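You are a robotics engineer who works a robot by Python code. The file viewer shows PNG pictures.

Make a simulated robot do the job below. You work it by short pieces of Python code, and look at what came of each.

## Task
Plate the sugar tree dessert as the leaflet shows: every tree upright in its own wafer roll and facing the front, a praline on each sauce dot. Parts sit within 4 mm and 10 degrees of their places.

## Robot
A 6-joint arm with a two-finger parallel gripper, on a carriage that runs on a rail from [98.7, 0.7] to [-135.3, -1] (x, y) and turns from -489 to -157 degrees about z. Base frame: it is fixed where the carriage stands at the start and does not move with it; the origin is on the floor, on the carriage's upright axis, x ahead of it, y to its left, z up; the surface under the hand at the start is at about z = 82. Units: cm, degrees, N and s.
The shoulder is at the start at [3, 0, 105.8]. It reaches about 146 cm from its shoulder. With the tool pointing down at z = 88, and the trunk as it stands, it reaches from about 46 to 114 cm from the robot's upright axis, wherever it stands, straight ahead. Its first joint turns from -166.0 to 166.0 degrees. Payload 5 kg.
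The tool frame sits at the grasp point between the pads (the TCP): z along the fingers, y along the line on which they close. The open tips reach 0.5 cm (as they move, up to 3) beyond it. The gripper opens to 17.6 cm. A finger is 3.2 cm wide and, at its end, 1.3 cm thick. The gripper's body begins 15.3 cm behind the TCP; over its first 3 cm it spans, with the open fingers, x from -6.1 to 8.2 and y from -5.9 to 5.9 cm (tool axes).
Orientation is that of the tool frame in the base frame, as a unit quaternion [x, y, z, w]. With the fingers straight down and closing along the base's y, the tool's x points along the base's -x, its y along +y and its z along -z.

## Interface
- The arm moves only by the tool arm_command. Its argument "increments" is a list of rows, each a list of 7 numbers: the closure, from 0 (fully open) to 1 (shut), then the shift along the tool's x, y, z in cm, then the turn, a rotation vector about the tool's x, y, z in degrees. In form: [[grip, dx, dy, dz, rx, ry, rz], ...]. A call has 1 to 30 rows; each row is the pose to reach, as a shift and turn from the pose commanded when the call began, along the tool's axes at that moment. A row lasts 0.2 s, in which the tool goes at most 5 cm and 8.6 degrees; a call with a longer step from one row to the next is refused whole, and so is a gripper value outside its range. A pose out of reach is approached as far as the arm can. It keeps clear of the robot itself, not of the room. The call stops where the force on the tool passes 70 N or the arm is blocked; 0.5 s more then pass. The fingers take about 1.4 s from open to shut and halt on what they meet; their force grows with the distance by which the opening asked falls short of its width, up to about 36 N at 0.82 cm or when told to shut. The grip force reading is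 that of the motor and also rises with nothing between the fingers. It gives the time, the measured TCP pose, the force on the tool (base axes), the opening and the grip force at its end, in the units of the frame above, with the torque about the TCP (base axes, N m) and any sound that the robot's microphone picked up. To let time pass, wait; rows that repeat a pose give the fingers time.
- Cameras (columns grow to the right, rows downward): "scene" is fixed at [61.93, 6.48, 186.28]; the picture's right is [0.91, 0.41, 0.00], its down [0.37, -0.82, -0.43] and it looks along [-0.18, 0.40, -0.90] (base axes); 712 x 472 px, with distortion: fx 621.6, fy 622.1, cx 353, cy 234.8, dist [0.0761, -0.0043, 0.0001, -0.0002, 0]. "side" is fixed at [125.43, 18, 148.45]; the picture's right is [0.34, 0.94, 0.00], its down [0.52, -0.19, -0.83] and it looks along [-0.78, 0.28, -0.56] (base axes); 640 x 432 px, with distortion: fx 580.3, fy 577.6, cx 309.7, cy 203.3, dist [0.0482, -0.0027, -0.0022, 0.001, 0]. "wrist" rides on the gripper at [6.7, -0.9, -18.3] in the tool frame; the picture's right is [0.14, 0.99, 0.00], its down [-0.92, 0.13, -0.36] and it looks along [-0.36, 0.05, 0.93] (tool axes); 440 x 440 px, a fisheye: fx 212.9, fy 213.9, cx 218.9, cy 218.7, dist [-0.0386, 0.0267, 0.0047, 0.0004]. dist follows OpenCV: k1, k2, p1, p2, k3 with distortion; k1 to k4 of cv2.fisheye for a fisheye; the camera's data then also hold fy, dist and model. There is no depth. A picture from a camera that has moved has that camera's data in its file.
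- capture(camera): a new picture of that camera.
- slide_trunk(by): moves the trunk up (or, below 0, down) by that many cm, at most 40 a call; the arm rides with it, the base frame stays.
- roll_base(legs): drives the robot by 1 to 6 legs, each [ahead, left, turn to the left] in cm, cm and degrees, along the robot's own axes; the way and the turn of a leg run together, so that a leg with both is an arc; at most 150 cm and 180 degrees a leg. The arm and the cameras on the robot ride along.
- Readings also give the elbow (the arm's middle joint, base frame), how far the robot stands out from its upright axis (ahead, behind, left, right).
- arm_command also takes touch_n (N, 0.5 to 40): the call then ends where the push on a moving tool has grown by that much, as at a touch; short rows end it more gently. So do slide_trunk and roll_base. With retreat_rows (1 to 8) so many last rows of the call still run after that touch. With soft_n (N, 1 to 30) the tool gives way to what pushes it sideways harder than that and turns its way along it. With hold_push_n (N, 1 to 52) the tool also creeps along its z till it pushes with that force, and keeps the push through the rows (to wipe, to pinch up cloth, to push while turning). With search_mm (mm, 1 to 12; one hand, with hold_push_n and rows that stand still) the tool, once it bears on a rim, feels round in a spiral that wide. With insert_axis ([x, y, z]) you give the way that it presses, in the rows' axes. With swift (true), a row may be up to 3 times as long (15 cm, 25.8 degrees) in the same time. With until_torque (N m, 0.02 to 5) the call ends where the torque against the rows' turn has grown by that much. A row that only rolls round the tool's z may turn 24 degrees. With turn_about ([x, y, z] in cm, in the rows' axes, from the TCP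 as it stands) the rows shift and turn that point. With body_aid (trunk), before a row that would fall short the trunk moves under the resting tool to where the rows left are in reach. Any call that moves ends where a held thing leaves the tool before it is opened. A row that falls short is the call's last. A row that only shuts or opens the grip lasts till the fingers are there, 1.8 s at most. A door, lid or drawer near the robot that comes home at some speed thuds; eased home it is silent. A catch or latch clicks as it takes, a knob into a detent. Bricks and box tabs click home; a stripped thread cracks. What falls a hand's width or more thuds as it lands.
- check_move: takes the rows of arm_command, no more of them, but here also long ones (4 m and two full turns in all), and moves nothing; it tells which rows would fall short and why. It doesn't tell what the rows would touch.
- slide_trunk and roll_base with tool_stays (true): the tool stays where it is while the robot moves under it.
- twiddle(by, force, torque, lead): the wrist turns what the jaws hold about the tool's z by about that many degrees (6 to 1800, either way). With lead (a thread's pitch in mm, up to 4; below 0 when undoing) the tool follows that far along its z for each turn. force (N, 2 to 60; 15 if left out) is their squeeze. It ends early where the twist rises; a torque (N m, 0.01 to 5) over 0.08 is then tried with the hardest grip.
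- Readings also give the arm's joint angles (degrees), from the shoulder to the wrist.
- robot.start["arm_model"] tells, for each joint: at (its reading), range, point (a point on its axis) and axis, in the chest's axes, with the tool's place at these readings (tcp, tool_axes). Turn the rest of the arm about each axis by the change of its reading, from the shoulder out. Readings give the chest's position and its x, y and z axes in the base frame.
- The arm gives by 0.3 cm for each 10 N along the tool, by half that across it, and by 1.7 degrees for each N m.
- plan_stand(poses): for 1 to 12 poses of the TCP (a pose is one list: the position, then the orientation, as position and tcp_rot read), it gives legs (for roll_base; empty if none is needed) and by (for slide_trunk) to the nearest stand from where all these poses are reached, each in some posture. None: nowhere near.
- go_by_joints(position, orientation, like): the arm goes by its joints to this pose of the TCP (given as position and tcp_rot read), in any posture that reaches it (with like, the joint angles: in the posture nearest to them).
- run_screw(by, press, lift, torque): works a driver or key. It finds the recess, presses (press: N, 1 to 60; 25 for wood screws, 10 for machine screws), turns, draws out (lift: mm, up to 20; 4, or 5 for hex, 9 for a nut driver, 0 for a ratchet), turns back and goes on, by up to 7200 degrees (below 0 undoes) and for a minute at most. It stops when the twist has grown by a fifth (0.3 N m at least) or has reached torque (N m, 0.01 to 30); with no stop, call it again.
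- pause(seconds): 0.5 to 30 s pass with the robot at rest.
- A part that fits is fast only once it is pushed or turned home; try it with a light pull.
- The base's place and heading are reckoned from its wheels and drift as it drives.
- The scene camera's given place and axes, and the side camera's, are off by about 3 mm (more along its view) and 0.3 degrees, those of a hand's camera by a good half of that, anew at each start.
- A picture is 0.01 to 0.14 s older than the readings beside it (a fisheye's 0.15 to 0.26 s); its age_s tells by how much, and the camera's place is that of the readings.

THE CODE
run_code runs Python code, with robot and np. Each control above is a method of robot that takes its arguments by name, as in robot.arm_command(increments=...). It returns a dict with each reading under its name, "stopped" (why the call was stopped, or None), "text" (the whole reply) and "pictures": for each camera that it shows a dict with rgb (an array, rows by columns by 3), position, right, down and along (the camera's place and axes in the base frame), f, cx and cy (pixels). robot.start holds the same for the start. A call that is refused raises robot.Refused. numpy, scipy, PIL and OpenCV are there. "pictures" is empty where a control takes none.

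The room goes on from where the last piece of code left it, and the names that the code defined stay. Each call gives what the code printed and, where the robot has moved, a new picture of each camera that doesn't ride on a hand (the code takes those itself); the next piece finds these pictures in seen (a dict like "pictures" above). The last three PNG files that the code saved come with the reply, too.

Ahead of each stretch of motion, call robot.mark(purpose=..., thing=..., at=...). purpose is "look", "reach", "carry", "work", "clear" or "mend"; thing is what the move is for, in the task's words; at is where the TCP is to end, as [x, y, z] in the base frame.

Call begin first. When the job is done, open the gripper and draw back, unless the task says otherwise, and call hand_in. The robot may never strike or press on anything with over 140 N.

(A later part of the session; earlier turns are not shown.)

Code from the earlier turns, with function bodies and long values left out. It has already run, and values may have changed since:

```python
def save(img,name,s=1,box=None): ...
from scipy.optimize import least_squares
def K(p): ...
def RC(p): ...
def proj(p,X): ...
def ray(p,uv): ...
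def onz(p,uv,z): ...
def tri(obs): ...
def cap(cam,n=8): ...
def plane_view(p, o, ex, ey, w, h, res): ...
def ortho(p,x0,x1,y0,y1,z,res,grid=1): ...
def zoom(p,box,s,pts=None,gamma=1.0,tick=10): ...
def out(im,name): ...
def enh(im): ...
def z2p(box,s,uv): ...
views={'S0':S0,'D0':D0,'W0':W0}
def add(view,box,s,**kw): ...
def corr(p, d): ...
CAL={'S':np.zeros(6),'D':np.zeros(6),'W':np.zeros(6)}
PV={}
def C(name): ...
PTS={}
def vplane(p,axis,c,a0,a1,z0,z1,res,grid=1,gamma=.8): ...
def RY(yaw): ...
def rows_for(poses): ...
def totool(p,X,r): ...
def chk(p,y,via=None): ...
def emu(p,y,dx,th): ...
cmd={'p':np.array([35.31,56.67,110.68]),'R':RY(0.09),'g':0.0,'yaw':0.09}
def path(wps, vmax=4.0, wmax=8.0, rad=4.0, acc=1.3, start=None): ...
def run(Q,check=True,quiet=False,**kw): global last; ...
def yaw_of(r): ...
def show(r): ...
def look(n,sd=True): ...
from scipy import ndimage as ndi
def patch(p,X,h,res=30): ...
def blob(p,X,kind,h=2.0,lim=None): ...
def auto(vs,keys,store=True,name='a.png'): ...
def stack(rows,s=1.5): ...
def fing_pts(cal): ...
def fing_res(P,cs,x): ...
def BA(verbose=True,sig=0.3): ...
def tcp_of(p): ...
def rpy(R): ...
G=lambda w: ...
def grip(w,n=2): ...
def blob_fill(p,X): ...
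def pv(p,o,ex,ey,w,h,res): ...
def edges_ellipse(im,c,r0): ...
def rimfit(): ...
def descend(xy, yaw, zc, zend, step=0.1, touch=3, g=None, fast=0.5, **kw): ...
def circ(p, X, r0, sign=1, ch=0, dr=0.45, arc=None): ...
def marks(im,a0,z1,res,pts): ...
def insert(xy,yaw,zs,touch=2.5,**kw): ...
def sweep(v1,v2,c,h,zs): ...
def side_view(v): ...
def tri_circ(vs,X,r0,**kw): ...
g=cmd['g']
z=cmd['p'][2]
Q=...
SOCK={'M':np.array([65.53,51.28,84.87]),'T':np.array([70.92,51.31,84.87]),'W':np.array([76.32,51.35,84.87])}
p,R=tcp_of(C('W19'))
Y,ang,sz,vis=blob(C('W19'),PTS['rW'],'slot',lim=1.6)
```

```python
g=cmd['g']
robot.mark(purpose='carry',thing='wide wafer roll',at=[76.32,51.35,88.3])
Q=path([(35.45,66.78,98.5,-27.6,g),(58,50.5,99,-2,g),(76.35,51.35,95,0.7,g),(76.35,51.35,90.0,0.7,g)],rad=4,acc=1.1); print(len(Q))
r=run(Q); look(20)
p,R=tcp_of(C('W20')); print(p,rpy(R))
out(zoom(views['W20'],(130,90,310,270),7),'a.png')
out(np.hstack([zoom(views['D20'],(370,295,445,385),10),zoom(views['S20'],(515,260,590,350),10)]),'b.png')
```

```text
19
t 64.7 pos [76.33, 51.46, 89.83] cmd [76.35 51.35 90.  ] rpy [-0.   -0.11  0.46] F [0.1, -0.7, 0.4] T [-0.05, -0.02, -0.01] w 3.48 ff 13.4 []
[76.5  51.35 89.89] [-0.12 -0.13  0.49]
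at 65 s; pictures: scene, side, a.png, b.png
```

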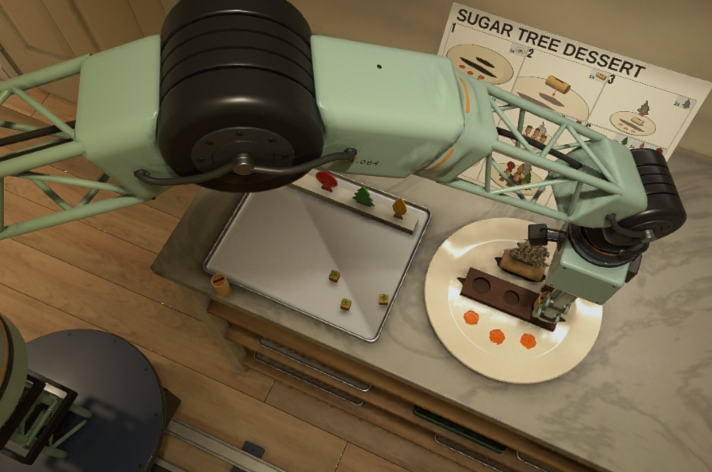

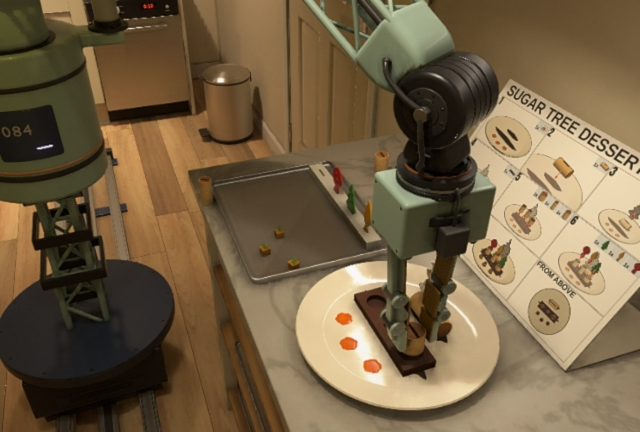

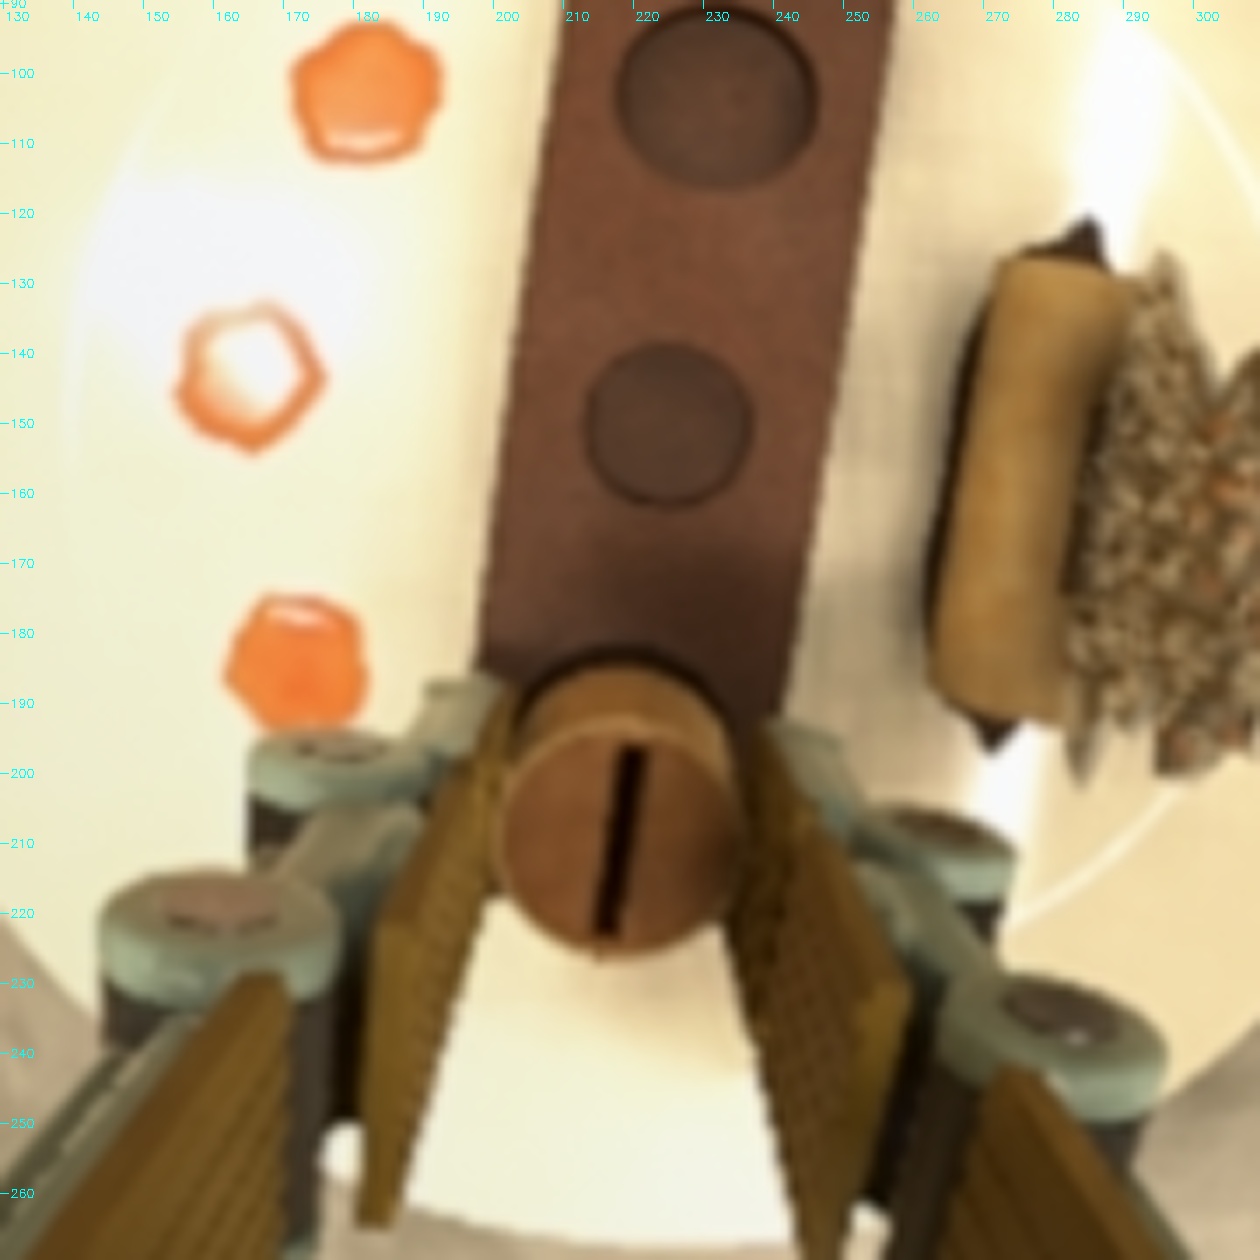

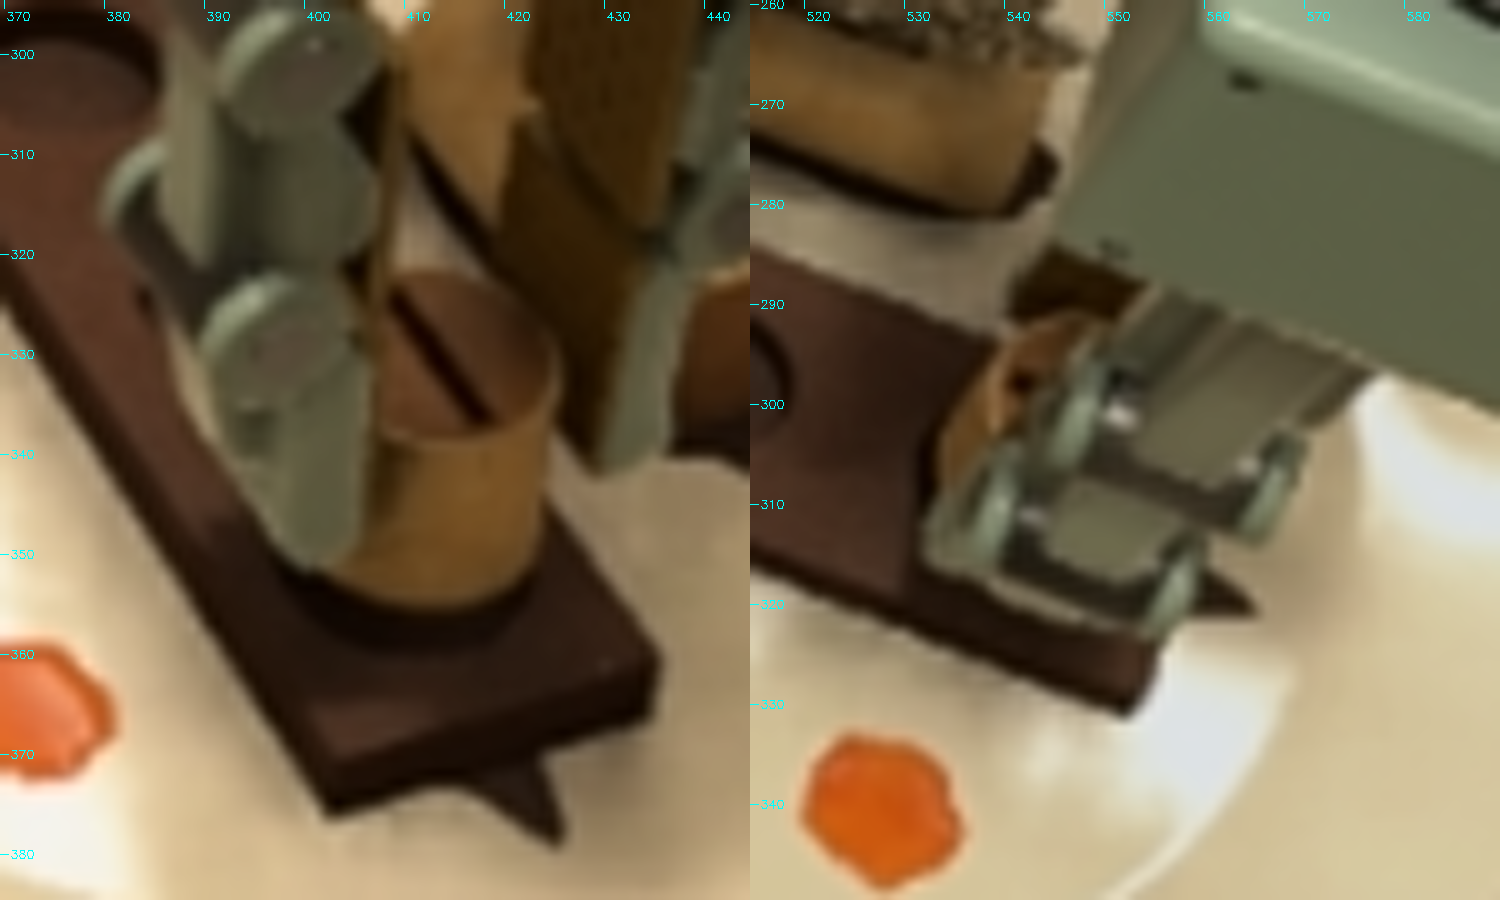

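```python
SR={'M':1.58,'T':1.33,'W':1.83}
def fixpose(v,socks=(),dots=(),extra=()):
    PV.pop(v,None)
    for it in range(2):
        obs=list(extra)
        for k in socks:
            Y,rr,e=circ(C(v),SOCK[k],SR[k]); obs.append((SOCK[k],proj(C(v),Y)[0]))
        for k in dots:
            Y,a=blob_fill(C(v),PTS[k])
            if 4.7<a<5.4: obs.append((PTS[k],proj(C(v),Y)[0]))
        X=np.array([o[0] for o in obs]); uv=np.array([o[1] for o in obs]); base=corr(views[v],CAL['W'])
        s=least_squares(lambda d:np.r_[(proj(corr(base,d),X)-uv).ravel()/.25,d/[.08,.08,.08,.08,.08,.08]],np.zeros(6)); PV[v]=s.x
    print('fix',v,s.x,'res',(proj(C(v),X)-uv).ravel())
def arcfit(p,X,r0,arc,sign=-1,ch=0,dr=.3):
    P=[]; img=p['f32'][...,ch]
    for a in np.radians(np.arange(arc[0],arc[1],4)):
        t=np.arange(r0-dr-.2,r0+dr+.2,.02); Q=np.c_[X[0]+t*np.cos(a),X[1]+t*np.sin(a),np.full(len(t),X[2])]
        v=ndi.map_coordinates(img,proj(p,Q)[:,::-1].T,order=3,mode='nearest'); d=sign*ndi.gaussian_filter1d(v,3,order=1); i=10+np.argmax(d[10:-10]); P.append(Q[i,:2])
    P=np.array(P); s=least_squares(lambda x:np.hypot(*(P-x[:2]).T)-r0,[X[0],X[1]],loss='cauchy',f_scale=.04)
    return np.r_[s.x,X[2]],round(float(np.median(abs(s.fun))),3)
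fixpose('W20','MT',['dot1'])
p,R=tcp_of(C('W20')); print(p,rpy(R))
Y,ang,sz,vis=blob(C('W20'),p-[0,0,.88],'slot',lim=1.6); print('top W',Y,ang)
Y2,ang,sz,vis=blob(C('D20'),p-[0,0,.88],'slot',lim=1.6); print('top D',Y2,ang,sz)
print(tri([(C('W20'),proj(C('W20'),Y)[0]),(C('D20'),proj(C('D20'),Y2)[0])]))
print('bottom W',arcfit(C('W20'),p-[0,0,4.2],1.76,(125,235)),'bottom D',arcfit(C('D20'),p-[0,0,4.2],1.76,(-75,25)))
```

```text
fix W20 [ 0.01 -0.1  -0.18  0.08 -0.   -0.03] res [ 0.33 -0.2   0.19 -0.   -0.54  0.02]
[76.31 51.33 90.02] [-0.14 -0.05  0.51]
top W [76.34 51.36 89.14] -0.09081697894043828
top D [76.55 51.37 89.14] 0.06052357384126594 [2.53 0.38]
(array([76.41, 51.41, 88.98]), [array([0.4, 0.3]), array([-0.3,  0. ])])
bottom W (array([76.4 , 51.36, 85.82]), 0.01) bottom D (array([76.29, 51.42, 85.82]), 0.013)
at 65 s; pictures: none, as the robot has not moved
```

```python
zs=[89.7,89.45,89.3]+list(np.arange(89.18,87.75,-.12))
r=insert((76.32,51.31),1.0,zs,touch=2.5); look(21)
fixpose('W21','MT',['dot1'])
p,R=tcp_of(C('W21')); print(p,rpy(R))
Y,ang,sz,vis=blob(C('W21'),p-[0,0,.88],'slot',lim=1.6); print('top W',Y,ang)
out(np.hstack([zoom(views['D21'],(370,295,445,385),10,gamma=.7),zoom(views['W21'],(180,160,255,250),10,gamma=.7)]),'b.png')
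```

```text
STOPPED stopped in row 15: the force on the tool changed by as much as was asked; the commanded pose now lies on the row's line, as far along as the tool got
t 68.2 pos [76.31, 51.37, 88.09] cmd [76.31 51.37 88.09] rpy [-0.   -0.23  1.03] F [0.6, 0.3, -0.2] T [0.0, 0.02, -0.02] w 3.48 ff 13.7 []
fix W21 [ 0.07 -0.11 -0.11  0.06  0.02 -0.02] res [ 0.2   0.01  0.23 -0.21 -0.38  0.07]
[76.21 51.23 88.14] [-0.21 -0.12  0.96]
top W [76.25 51.26 87.26] 0.38861274459105744
at 68 s; pictures: scene, side, b.png
```

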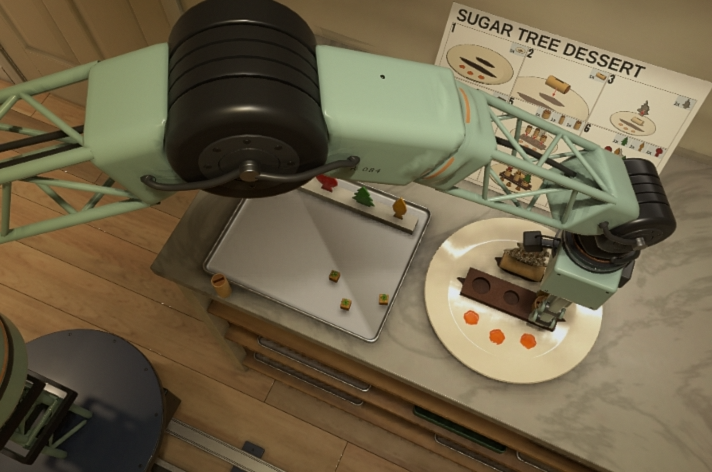

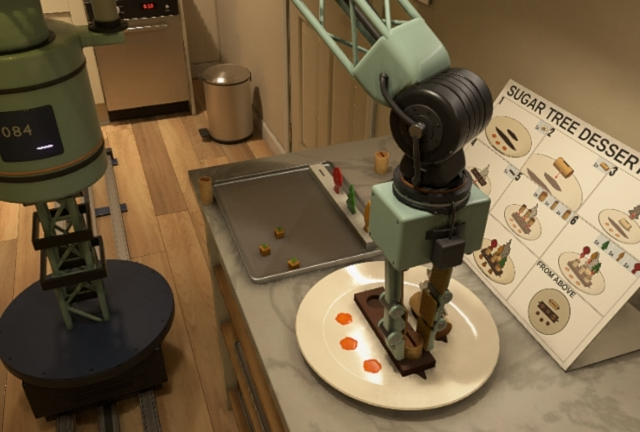

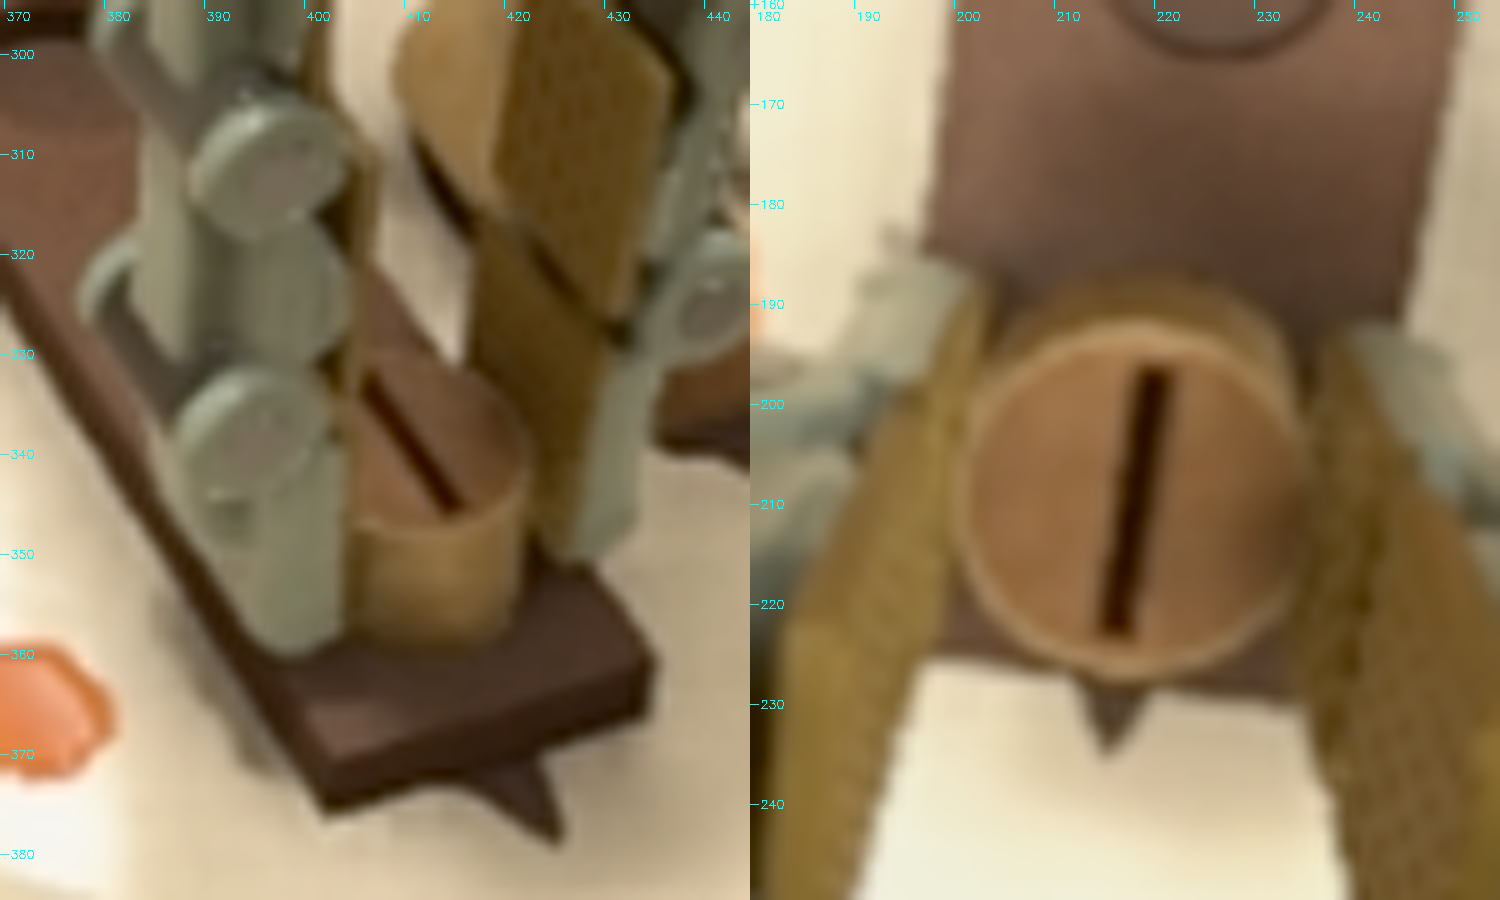

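```python
robot.mark(purpose='clear',thing='wide wafer roll',at=[76.3,51.2,94])
r=grip(4.3,1)
robot.mark(purpose='reach',thing='thin wafer roll',at=[24.71,32.67,88])
Q=path([(76.3,51.2,96,1,G(4.3)),(60,45,97,16,G(4.2)),(24.72,32.62,96.5,48.6,G(3.9)),(24.72,32.62,92,48.6,G(3.9))],rad=3.5); print(len(Q))
r=run(Q); print(r['joint angles']); look(22)
p,R=tcp_of(C('W22')); print(p,rpy(R))
Y,ang,sz,vis=blob(C('W22'),PTS['rT'],'slot',lim=1.15); print(Y,ang,sz,Y-p)
print(circ(C('W22'),PTS['rT'],1.25,sign=-1,dr=.25))
out(zoom(views['W22'],(0,0,440,440),3,tick=20),'a.png')
out(zoom(views['D22'],(330,240,480,400),7,gamma=.7),'b.png')
```

```text
t 68.9 pos [76.35, 51.38, 88.12] cmd [76.32 51.31 88.09] rpy [-0.   -0.23  1.03] F [0.2, -0.3, 0.2] T [-0.01, -0.02, 0.03] w 4.32 ff 0.1 ['mean force: [0.22, -0.06, -0.1]']
20
t 73.3 pos [24.79, 32.71, 91.98] cmd [24.72 32.62 92.  ] rpy [ 0.    0.   48.41] F [0.4, -1.0, 0.1] T [0.1, -0.07, 0.0] w 3.87 ff 0.1 []
[-41.8, 40.2, 0.0, 140.8, -0.2, -1.0, -6.4]
[24.82 32.65 92.03] [-0.07  0.02 48.5 ]
[24.7  32.56 87.94] 48.76159706439893 [1.79 0.34] [-0.12 -0.1  -4.08]
(array([24.73, 32.69, 87.94]), np.float64(1.4558650511407891), np.float64(0.017761760475060617))
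at 73 s; pictures: scene, side, a.png, b.png
```

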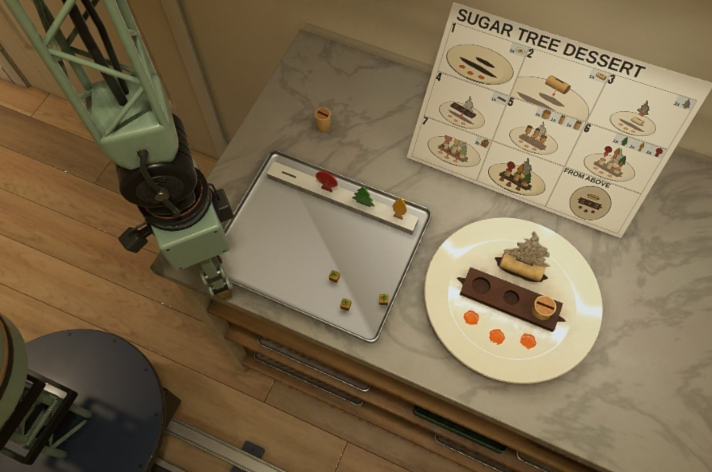

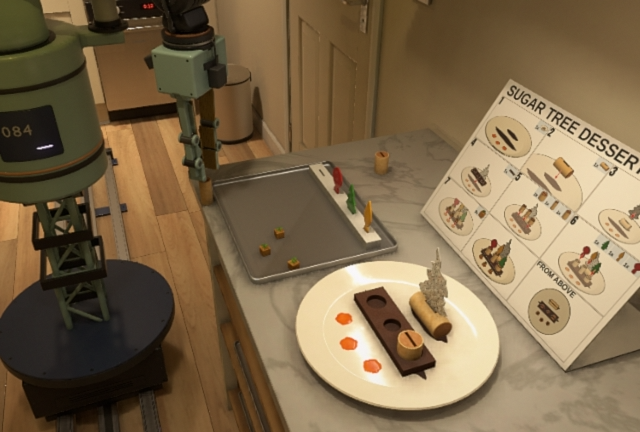

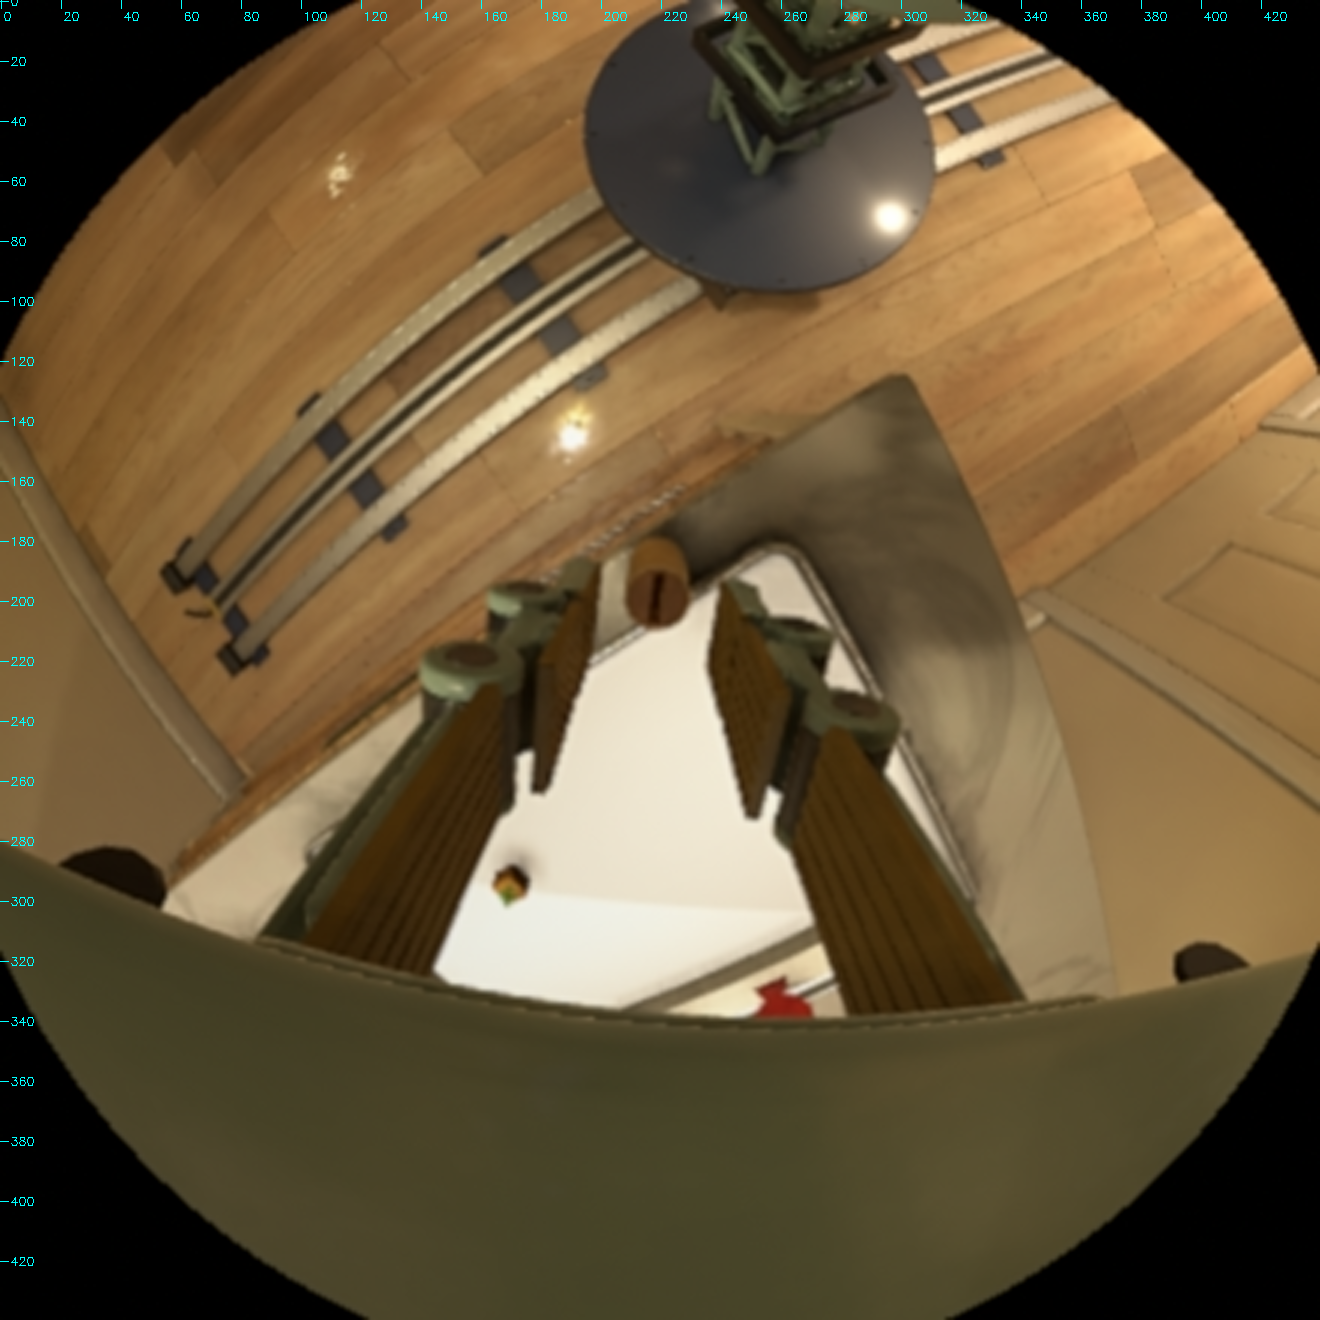

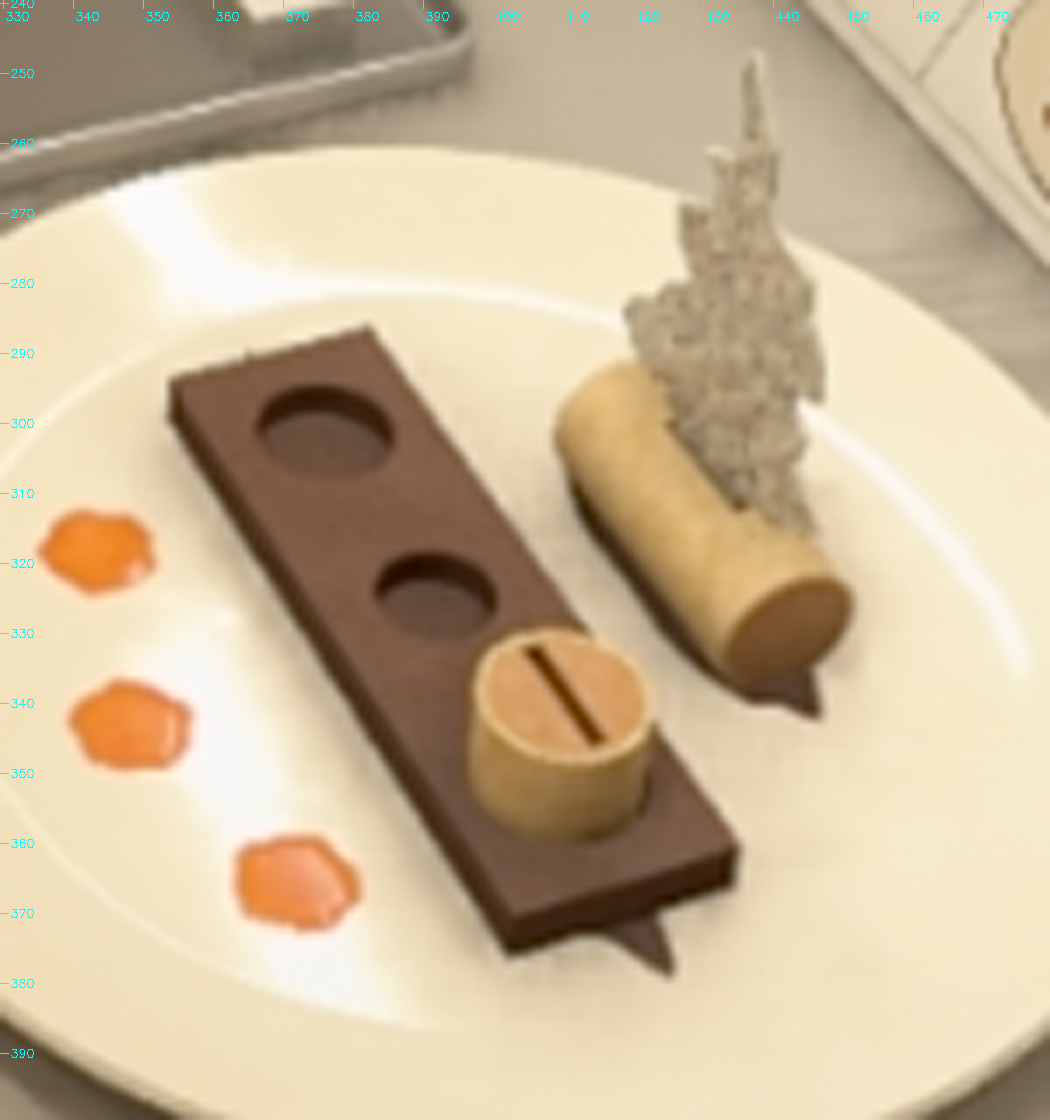

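```python
r=run(path([(24.62,32.55,87.9,48.8,G(3.5))],vmax=1.5)); print(r['joint angles'])
r=grip(2.02,2)
look(23)
p,R=tcp_of(C('W23')); print(p,rpy(R))
Y,ang,sz,vis=blob(C('W23'),PTS['rT'],'slot',lim=1.15); print(Y,ang,sz,R.T@(Y-p))
out(zoom(views['W23'],(160,150,280,260),9,gamma=.7),'a.png')
for k,x,r0 in(('M',65.55,1.58),('T',71,1.33)):
    print(k,tri_circ(['S23','D23'],[x,51.3,84.8],r0))
def tri_slot(vs,X,lim):
    X=np.array(X,float)
    for it in range(2):
        obs=[];an=[]
        for v in vs:
            Y,ang,sz,vis=blob(C(v),X,'slot',lim=lim); obs.append((C(v),proj(C(v),Y)[0])); an.append((round(ang,1),sz))
        X,e=tri(obs)
    return X,e,an
print(tri_slot(['S23','D23'],[76.3,51.3,87.2],1.6))
```

```text
t 74.5 pos [24.57, 32.54, 87.97] cmd [24.62 32.55 87.9 ] rpy [ 0.    0.   48.77] F [-0.2, 0.2, 0.7] T [0.0, 0.02, -0.01] w 3.56 ff 0.0 []
[-41.8, 44.9, 0.0, 140.8, -0.3, -5.7, -6.4]
t 75.2 pos [24.55, 32.54, 87.95] cmd [24.62 32.55 87.9 ] rpy [ 0.    0.   48.77] F [0.4, -0.5, 1.0] T [0.01, -0.01, 0.0] w 2.53 ff 15.2 ['mean force: [-0.35, 0.16, 0.45]']
[24.64 32.58 88.03] [-0.06 -0.02 48.71]
[24.74 32.66 87.94] 49.33983292957606 [1.77 0.34] [-0.12 -0.02  0.09]
M (array([65.52, 51.27, 84.86]), [array([-0.,  0.]), array([ 0., -0.])], [(np.float64(1.58), np.float64(0.015)), (np.float64(1.56), np.float64(0.014))])
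T (array([70.91, 51.28, 84.88]), [array([ 0., -0.]), array([-0.,  0.])], [(np.float64(1.34), np.float64(0.019)), (np.float64(1.31), np.float64(0.013))])
(array([76.21, 51.25, 87.21]), [array([-0.,  0.]), array([ 0., -0.])], [(np.float64(0.4), array([2.83, 0.41])), (np.float64(0.8), array([2.8, 0.4]))])
at 75 s; pictures: scene, side, a.png
```

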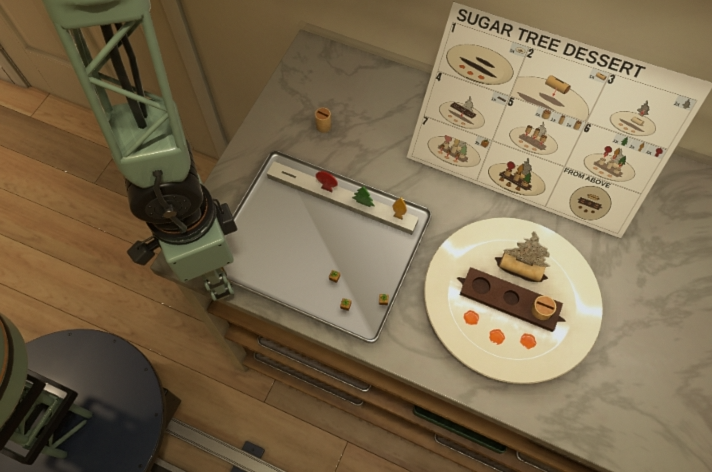

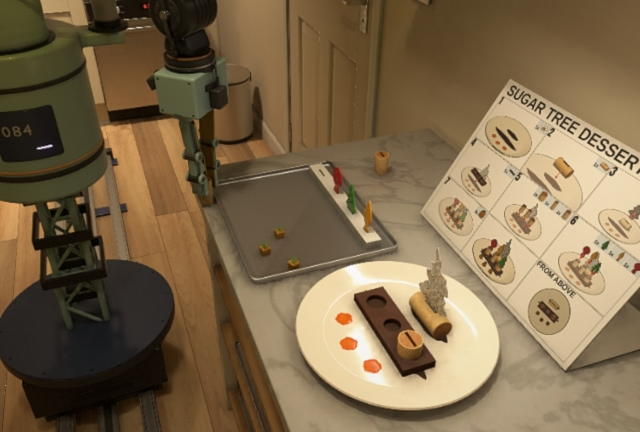

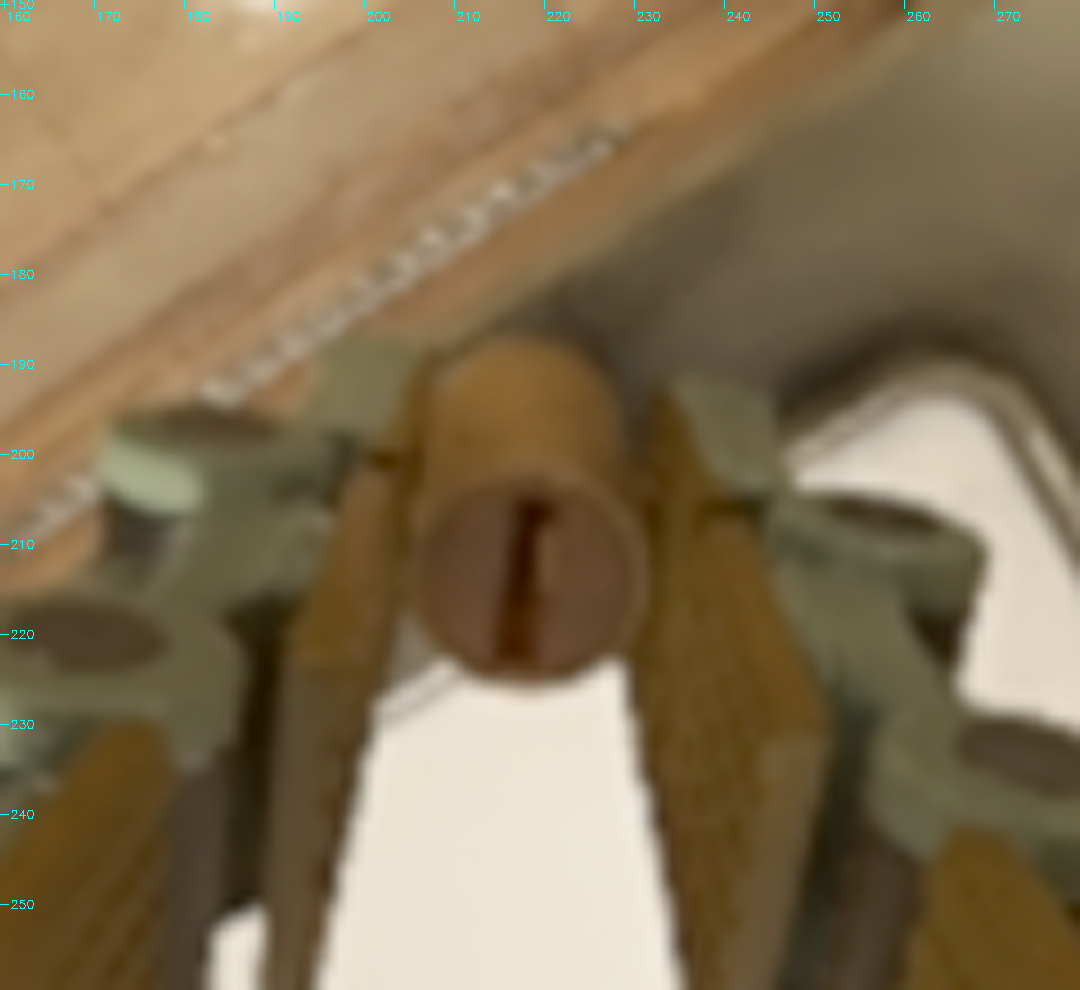

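```python
SOCK['M']=np.array([65.52,51.27,84.87]); SOCK['T']=np.array([70.91,51.28,84.87])
g=cmd['g']
robot.mark(purpose='carry',thing='thin wafer roll',at=[70.82,51.28,89.4])
Q=path([(24.62,32.55,95,48.8,g),(56,46,97,8,g),(70.83,51.25,96.5,0.4,g),(70.83,51.25,91.3,0.4,g)],rad=4,acc=1.1); print(len(Q))
r=run(Q); print(r['joint angles']); look(24)
fixpose('W24','M',['dot1','dot2'],extra=[])
p,R=tcp_of(C('W24')); print(p,rpy(R))
Y,ang,sz,vis=blob(C('W24'),p-[0,0,.03],'slot',lim=1.15); print('top W',Y,ang)
print('bottom W',arcfit(C('W24'),p-[-.1,0,5.5],1.265,(125,235)),'bottom D',arcfit(C('D24'),p-[-.1,0,5.5],1.265,(-85,25)))
out(zoom(views['W24'],(130,90,310,270),7),'a.png')
out(np.hstack([zoom(views['D24'],(355,270,430,360),10),zoom(views['S24'],(480,250,555,340),10)]),'b.png')
```

```text
19
t 79.5 pos [70.6, 51.09, 91.41] cmd [70.83 51.25 91.3 ] rpy [0.   0.   0.57] F [0.3, 0.3, -0.1] T [0.04, -0.02, -0.02] w 2.53 ff 15.1 []
[-31.8, 61.4, 0.0, 70.7, 0.0, 47.9, 31.3]
fix W24 [ 0.01 -0.   -0.05  0.   -0.   -0.  ] res [ 0.14 -0.11 -0.15  0.11]
[70.67 51.12 91.38] [-0.14  0.08  0.66]
top W [70.81 51.18 91.35] -0.04859986965811913
bottom W (array([70.82, 51.14, 85.88]), 0.009) bottom D (array([70.74, 51.12, 85.88]), 0.013)
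at 79 s; pictures: scene, side, a.png, b.png
```

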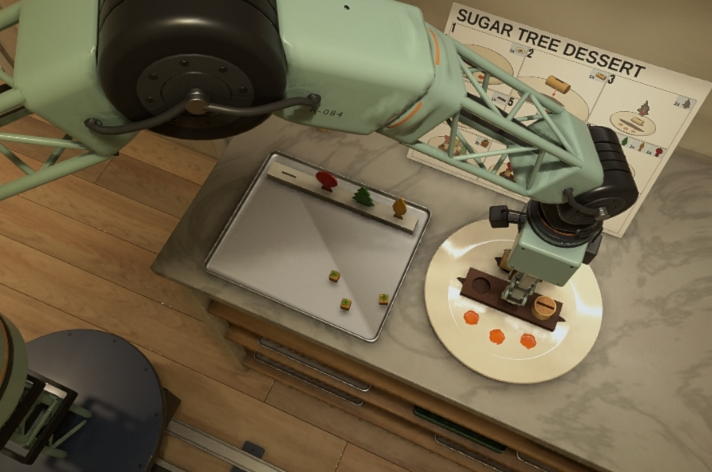

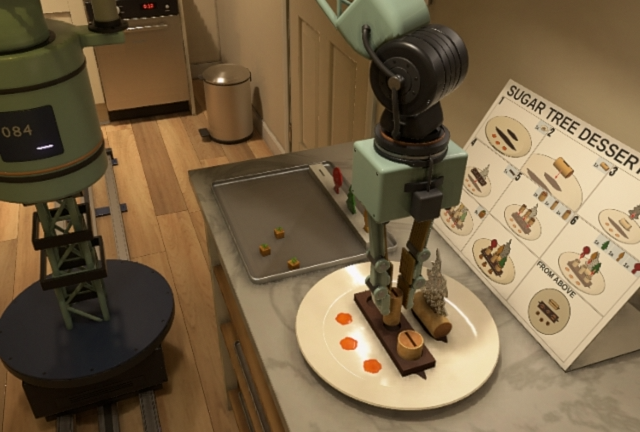

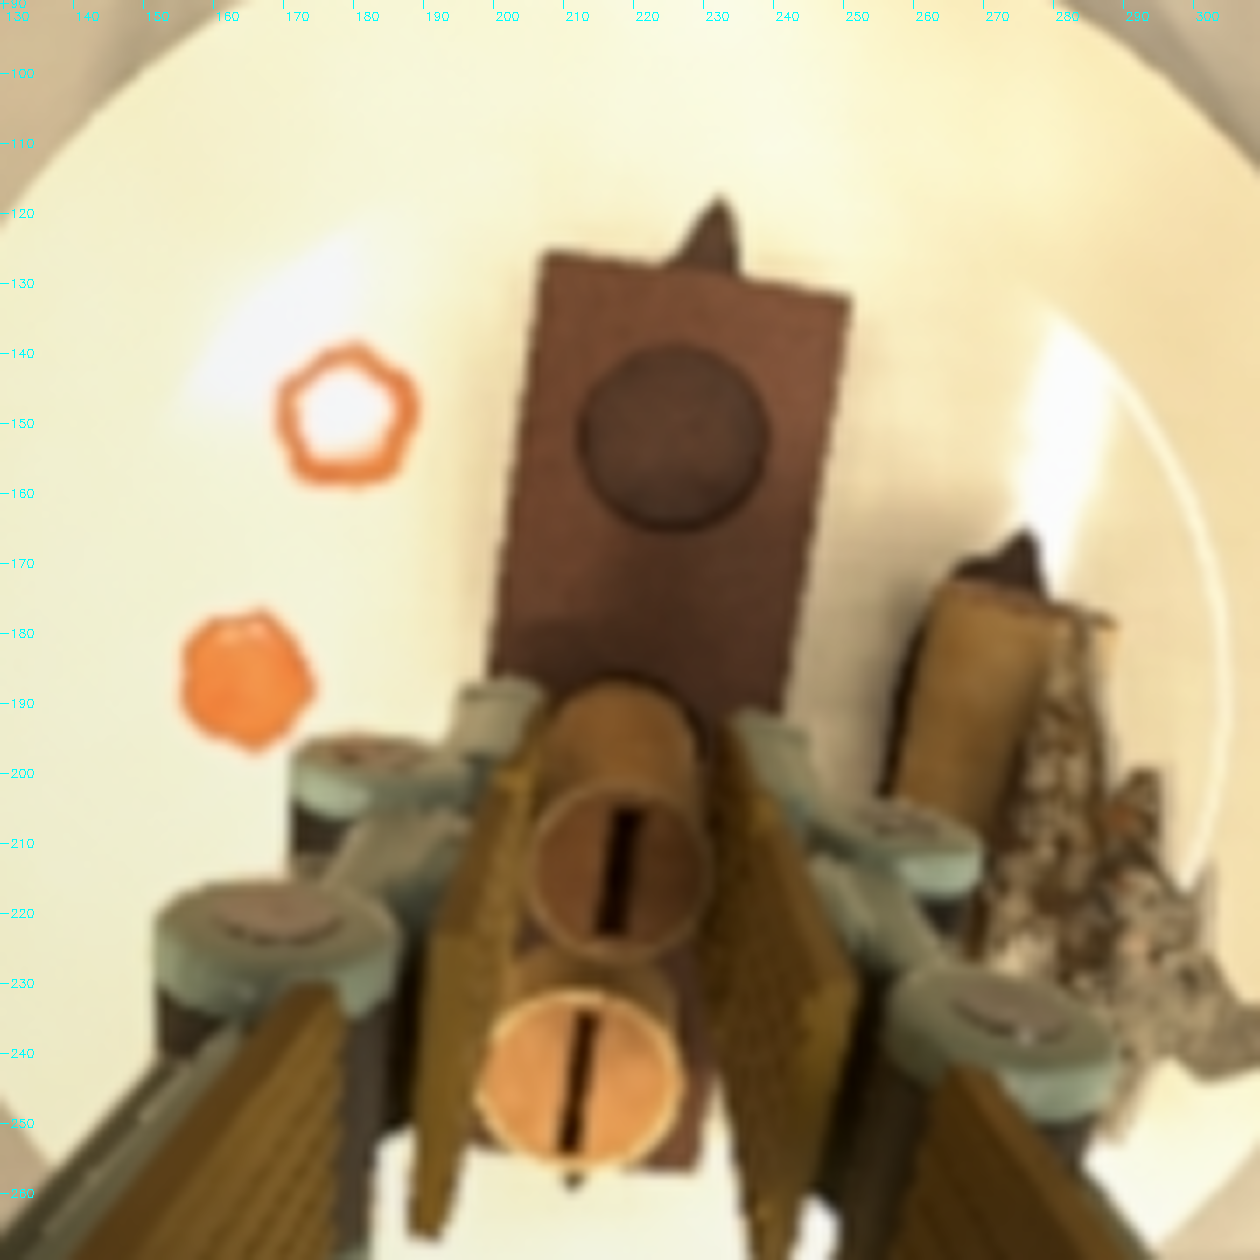

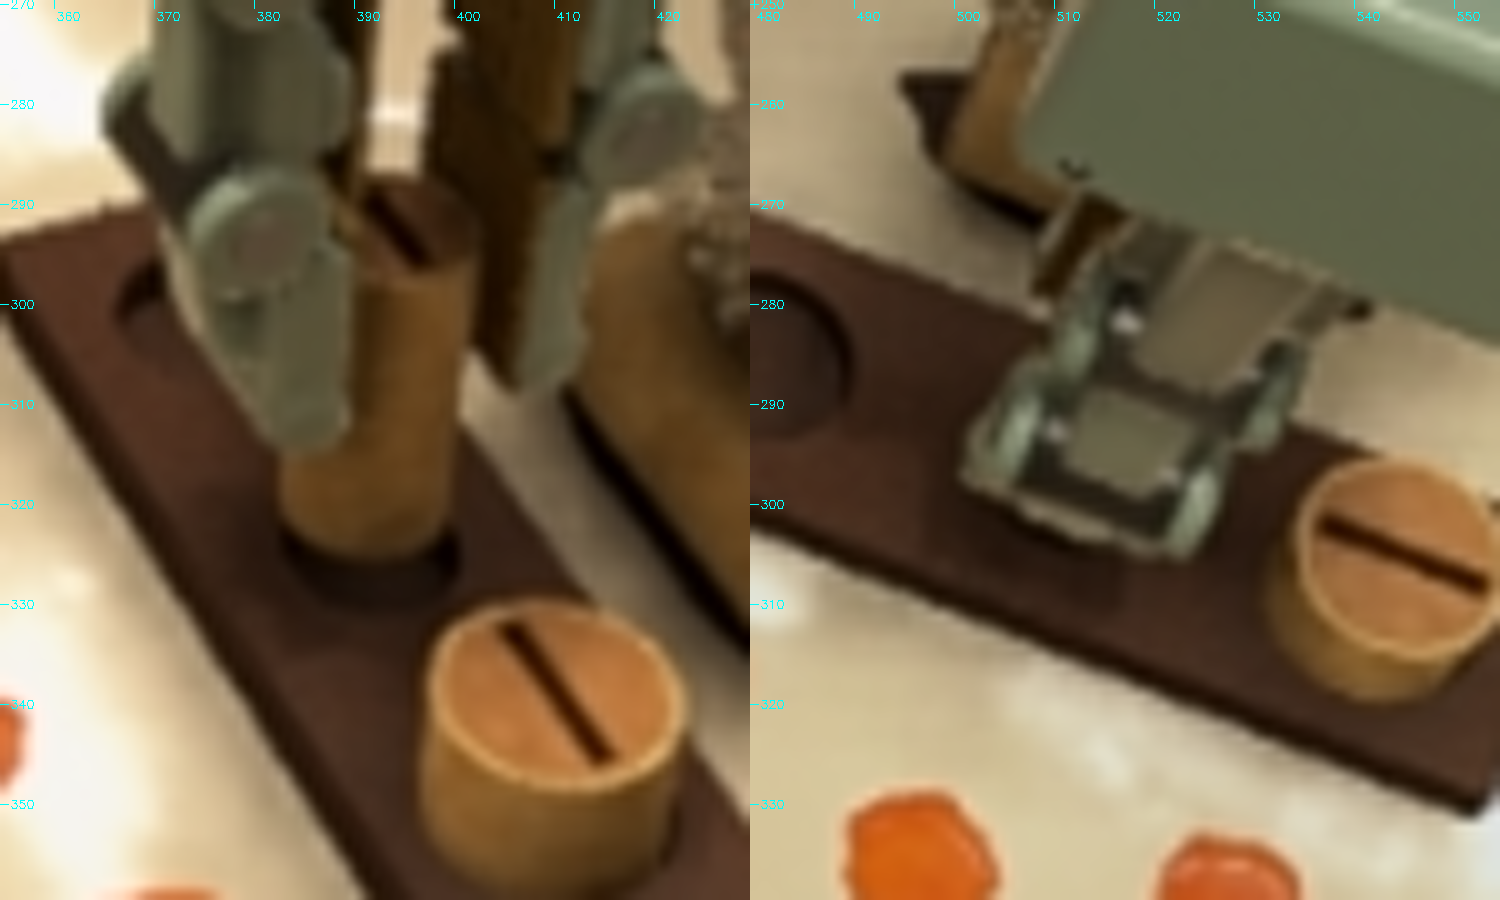

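```python
r=run(np.array([[70.88,51.31,91.05,0.7,g],[70.91,51.34,90.85,0.8,g],[70.91,51.34,90.7,0.8,g]])); look(25)
fixpose('W25','M',['dot1','dot2'],extra=[])
p,R=tcp_of(C('W25')); print(p,rpy(R))
Y,ang,sz,vis=blob(C('W25'),p-[0,0,.03],'slot',lim=1.15); print('top W',Y,ang)
print('bottom W',arcfit(C('W25'),p-[-.1,0,5.5],1.265,(125,235)),'bottom D',arcfit(C('D25'),p-[-.1,0,5.5],1.265,(-85,25)))
out(np.hstack([zoom(views['D25'],(370,295,415,345),16,gamma=.6),zoom(views['W25'],(195,175,240,225),16,gamma=.6)]),'b.png')
```

```text
t 80.4 pos [70.77, 51.3, 90.73] cmd [70.91 51.34 90.7 ] rpy [0.   0.   0.57] F [-0.2, -0.4, -0.5] T [-0.07, -0.03, -0.02] w 2.53 ff 15.4 []
fix W25 [-0.05  0.   -0.1   0.   -0.03 -0.02] res [ 0.2  -0.22 -0.29  0.22]
[70.76 51.28 90.75] [-0.17  0.09  0.66]
top W [70.9  51.34 90.72] 0.0930165844156079
bottom W (array([70.93, 51.31, 85.25]), 0.011) bottom D (array([70.69, 51.32, 85.25]), 0.014)
at 80 s; pictures: scene, side, b.png
```

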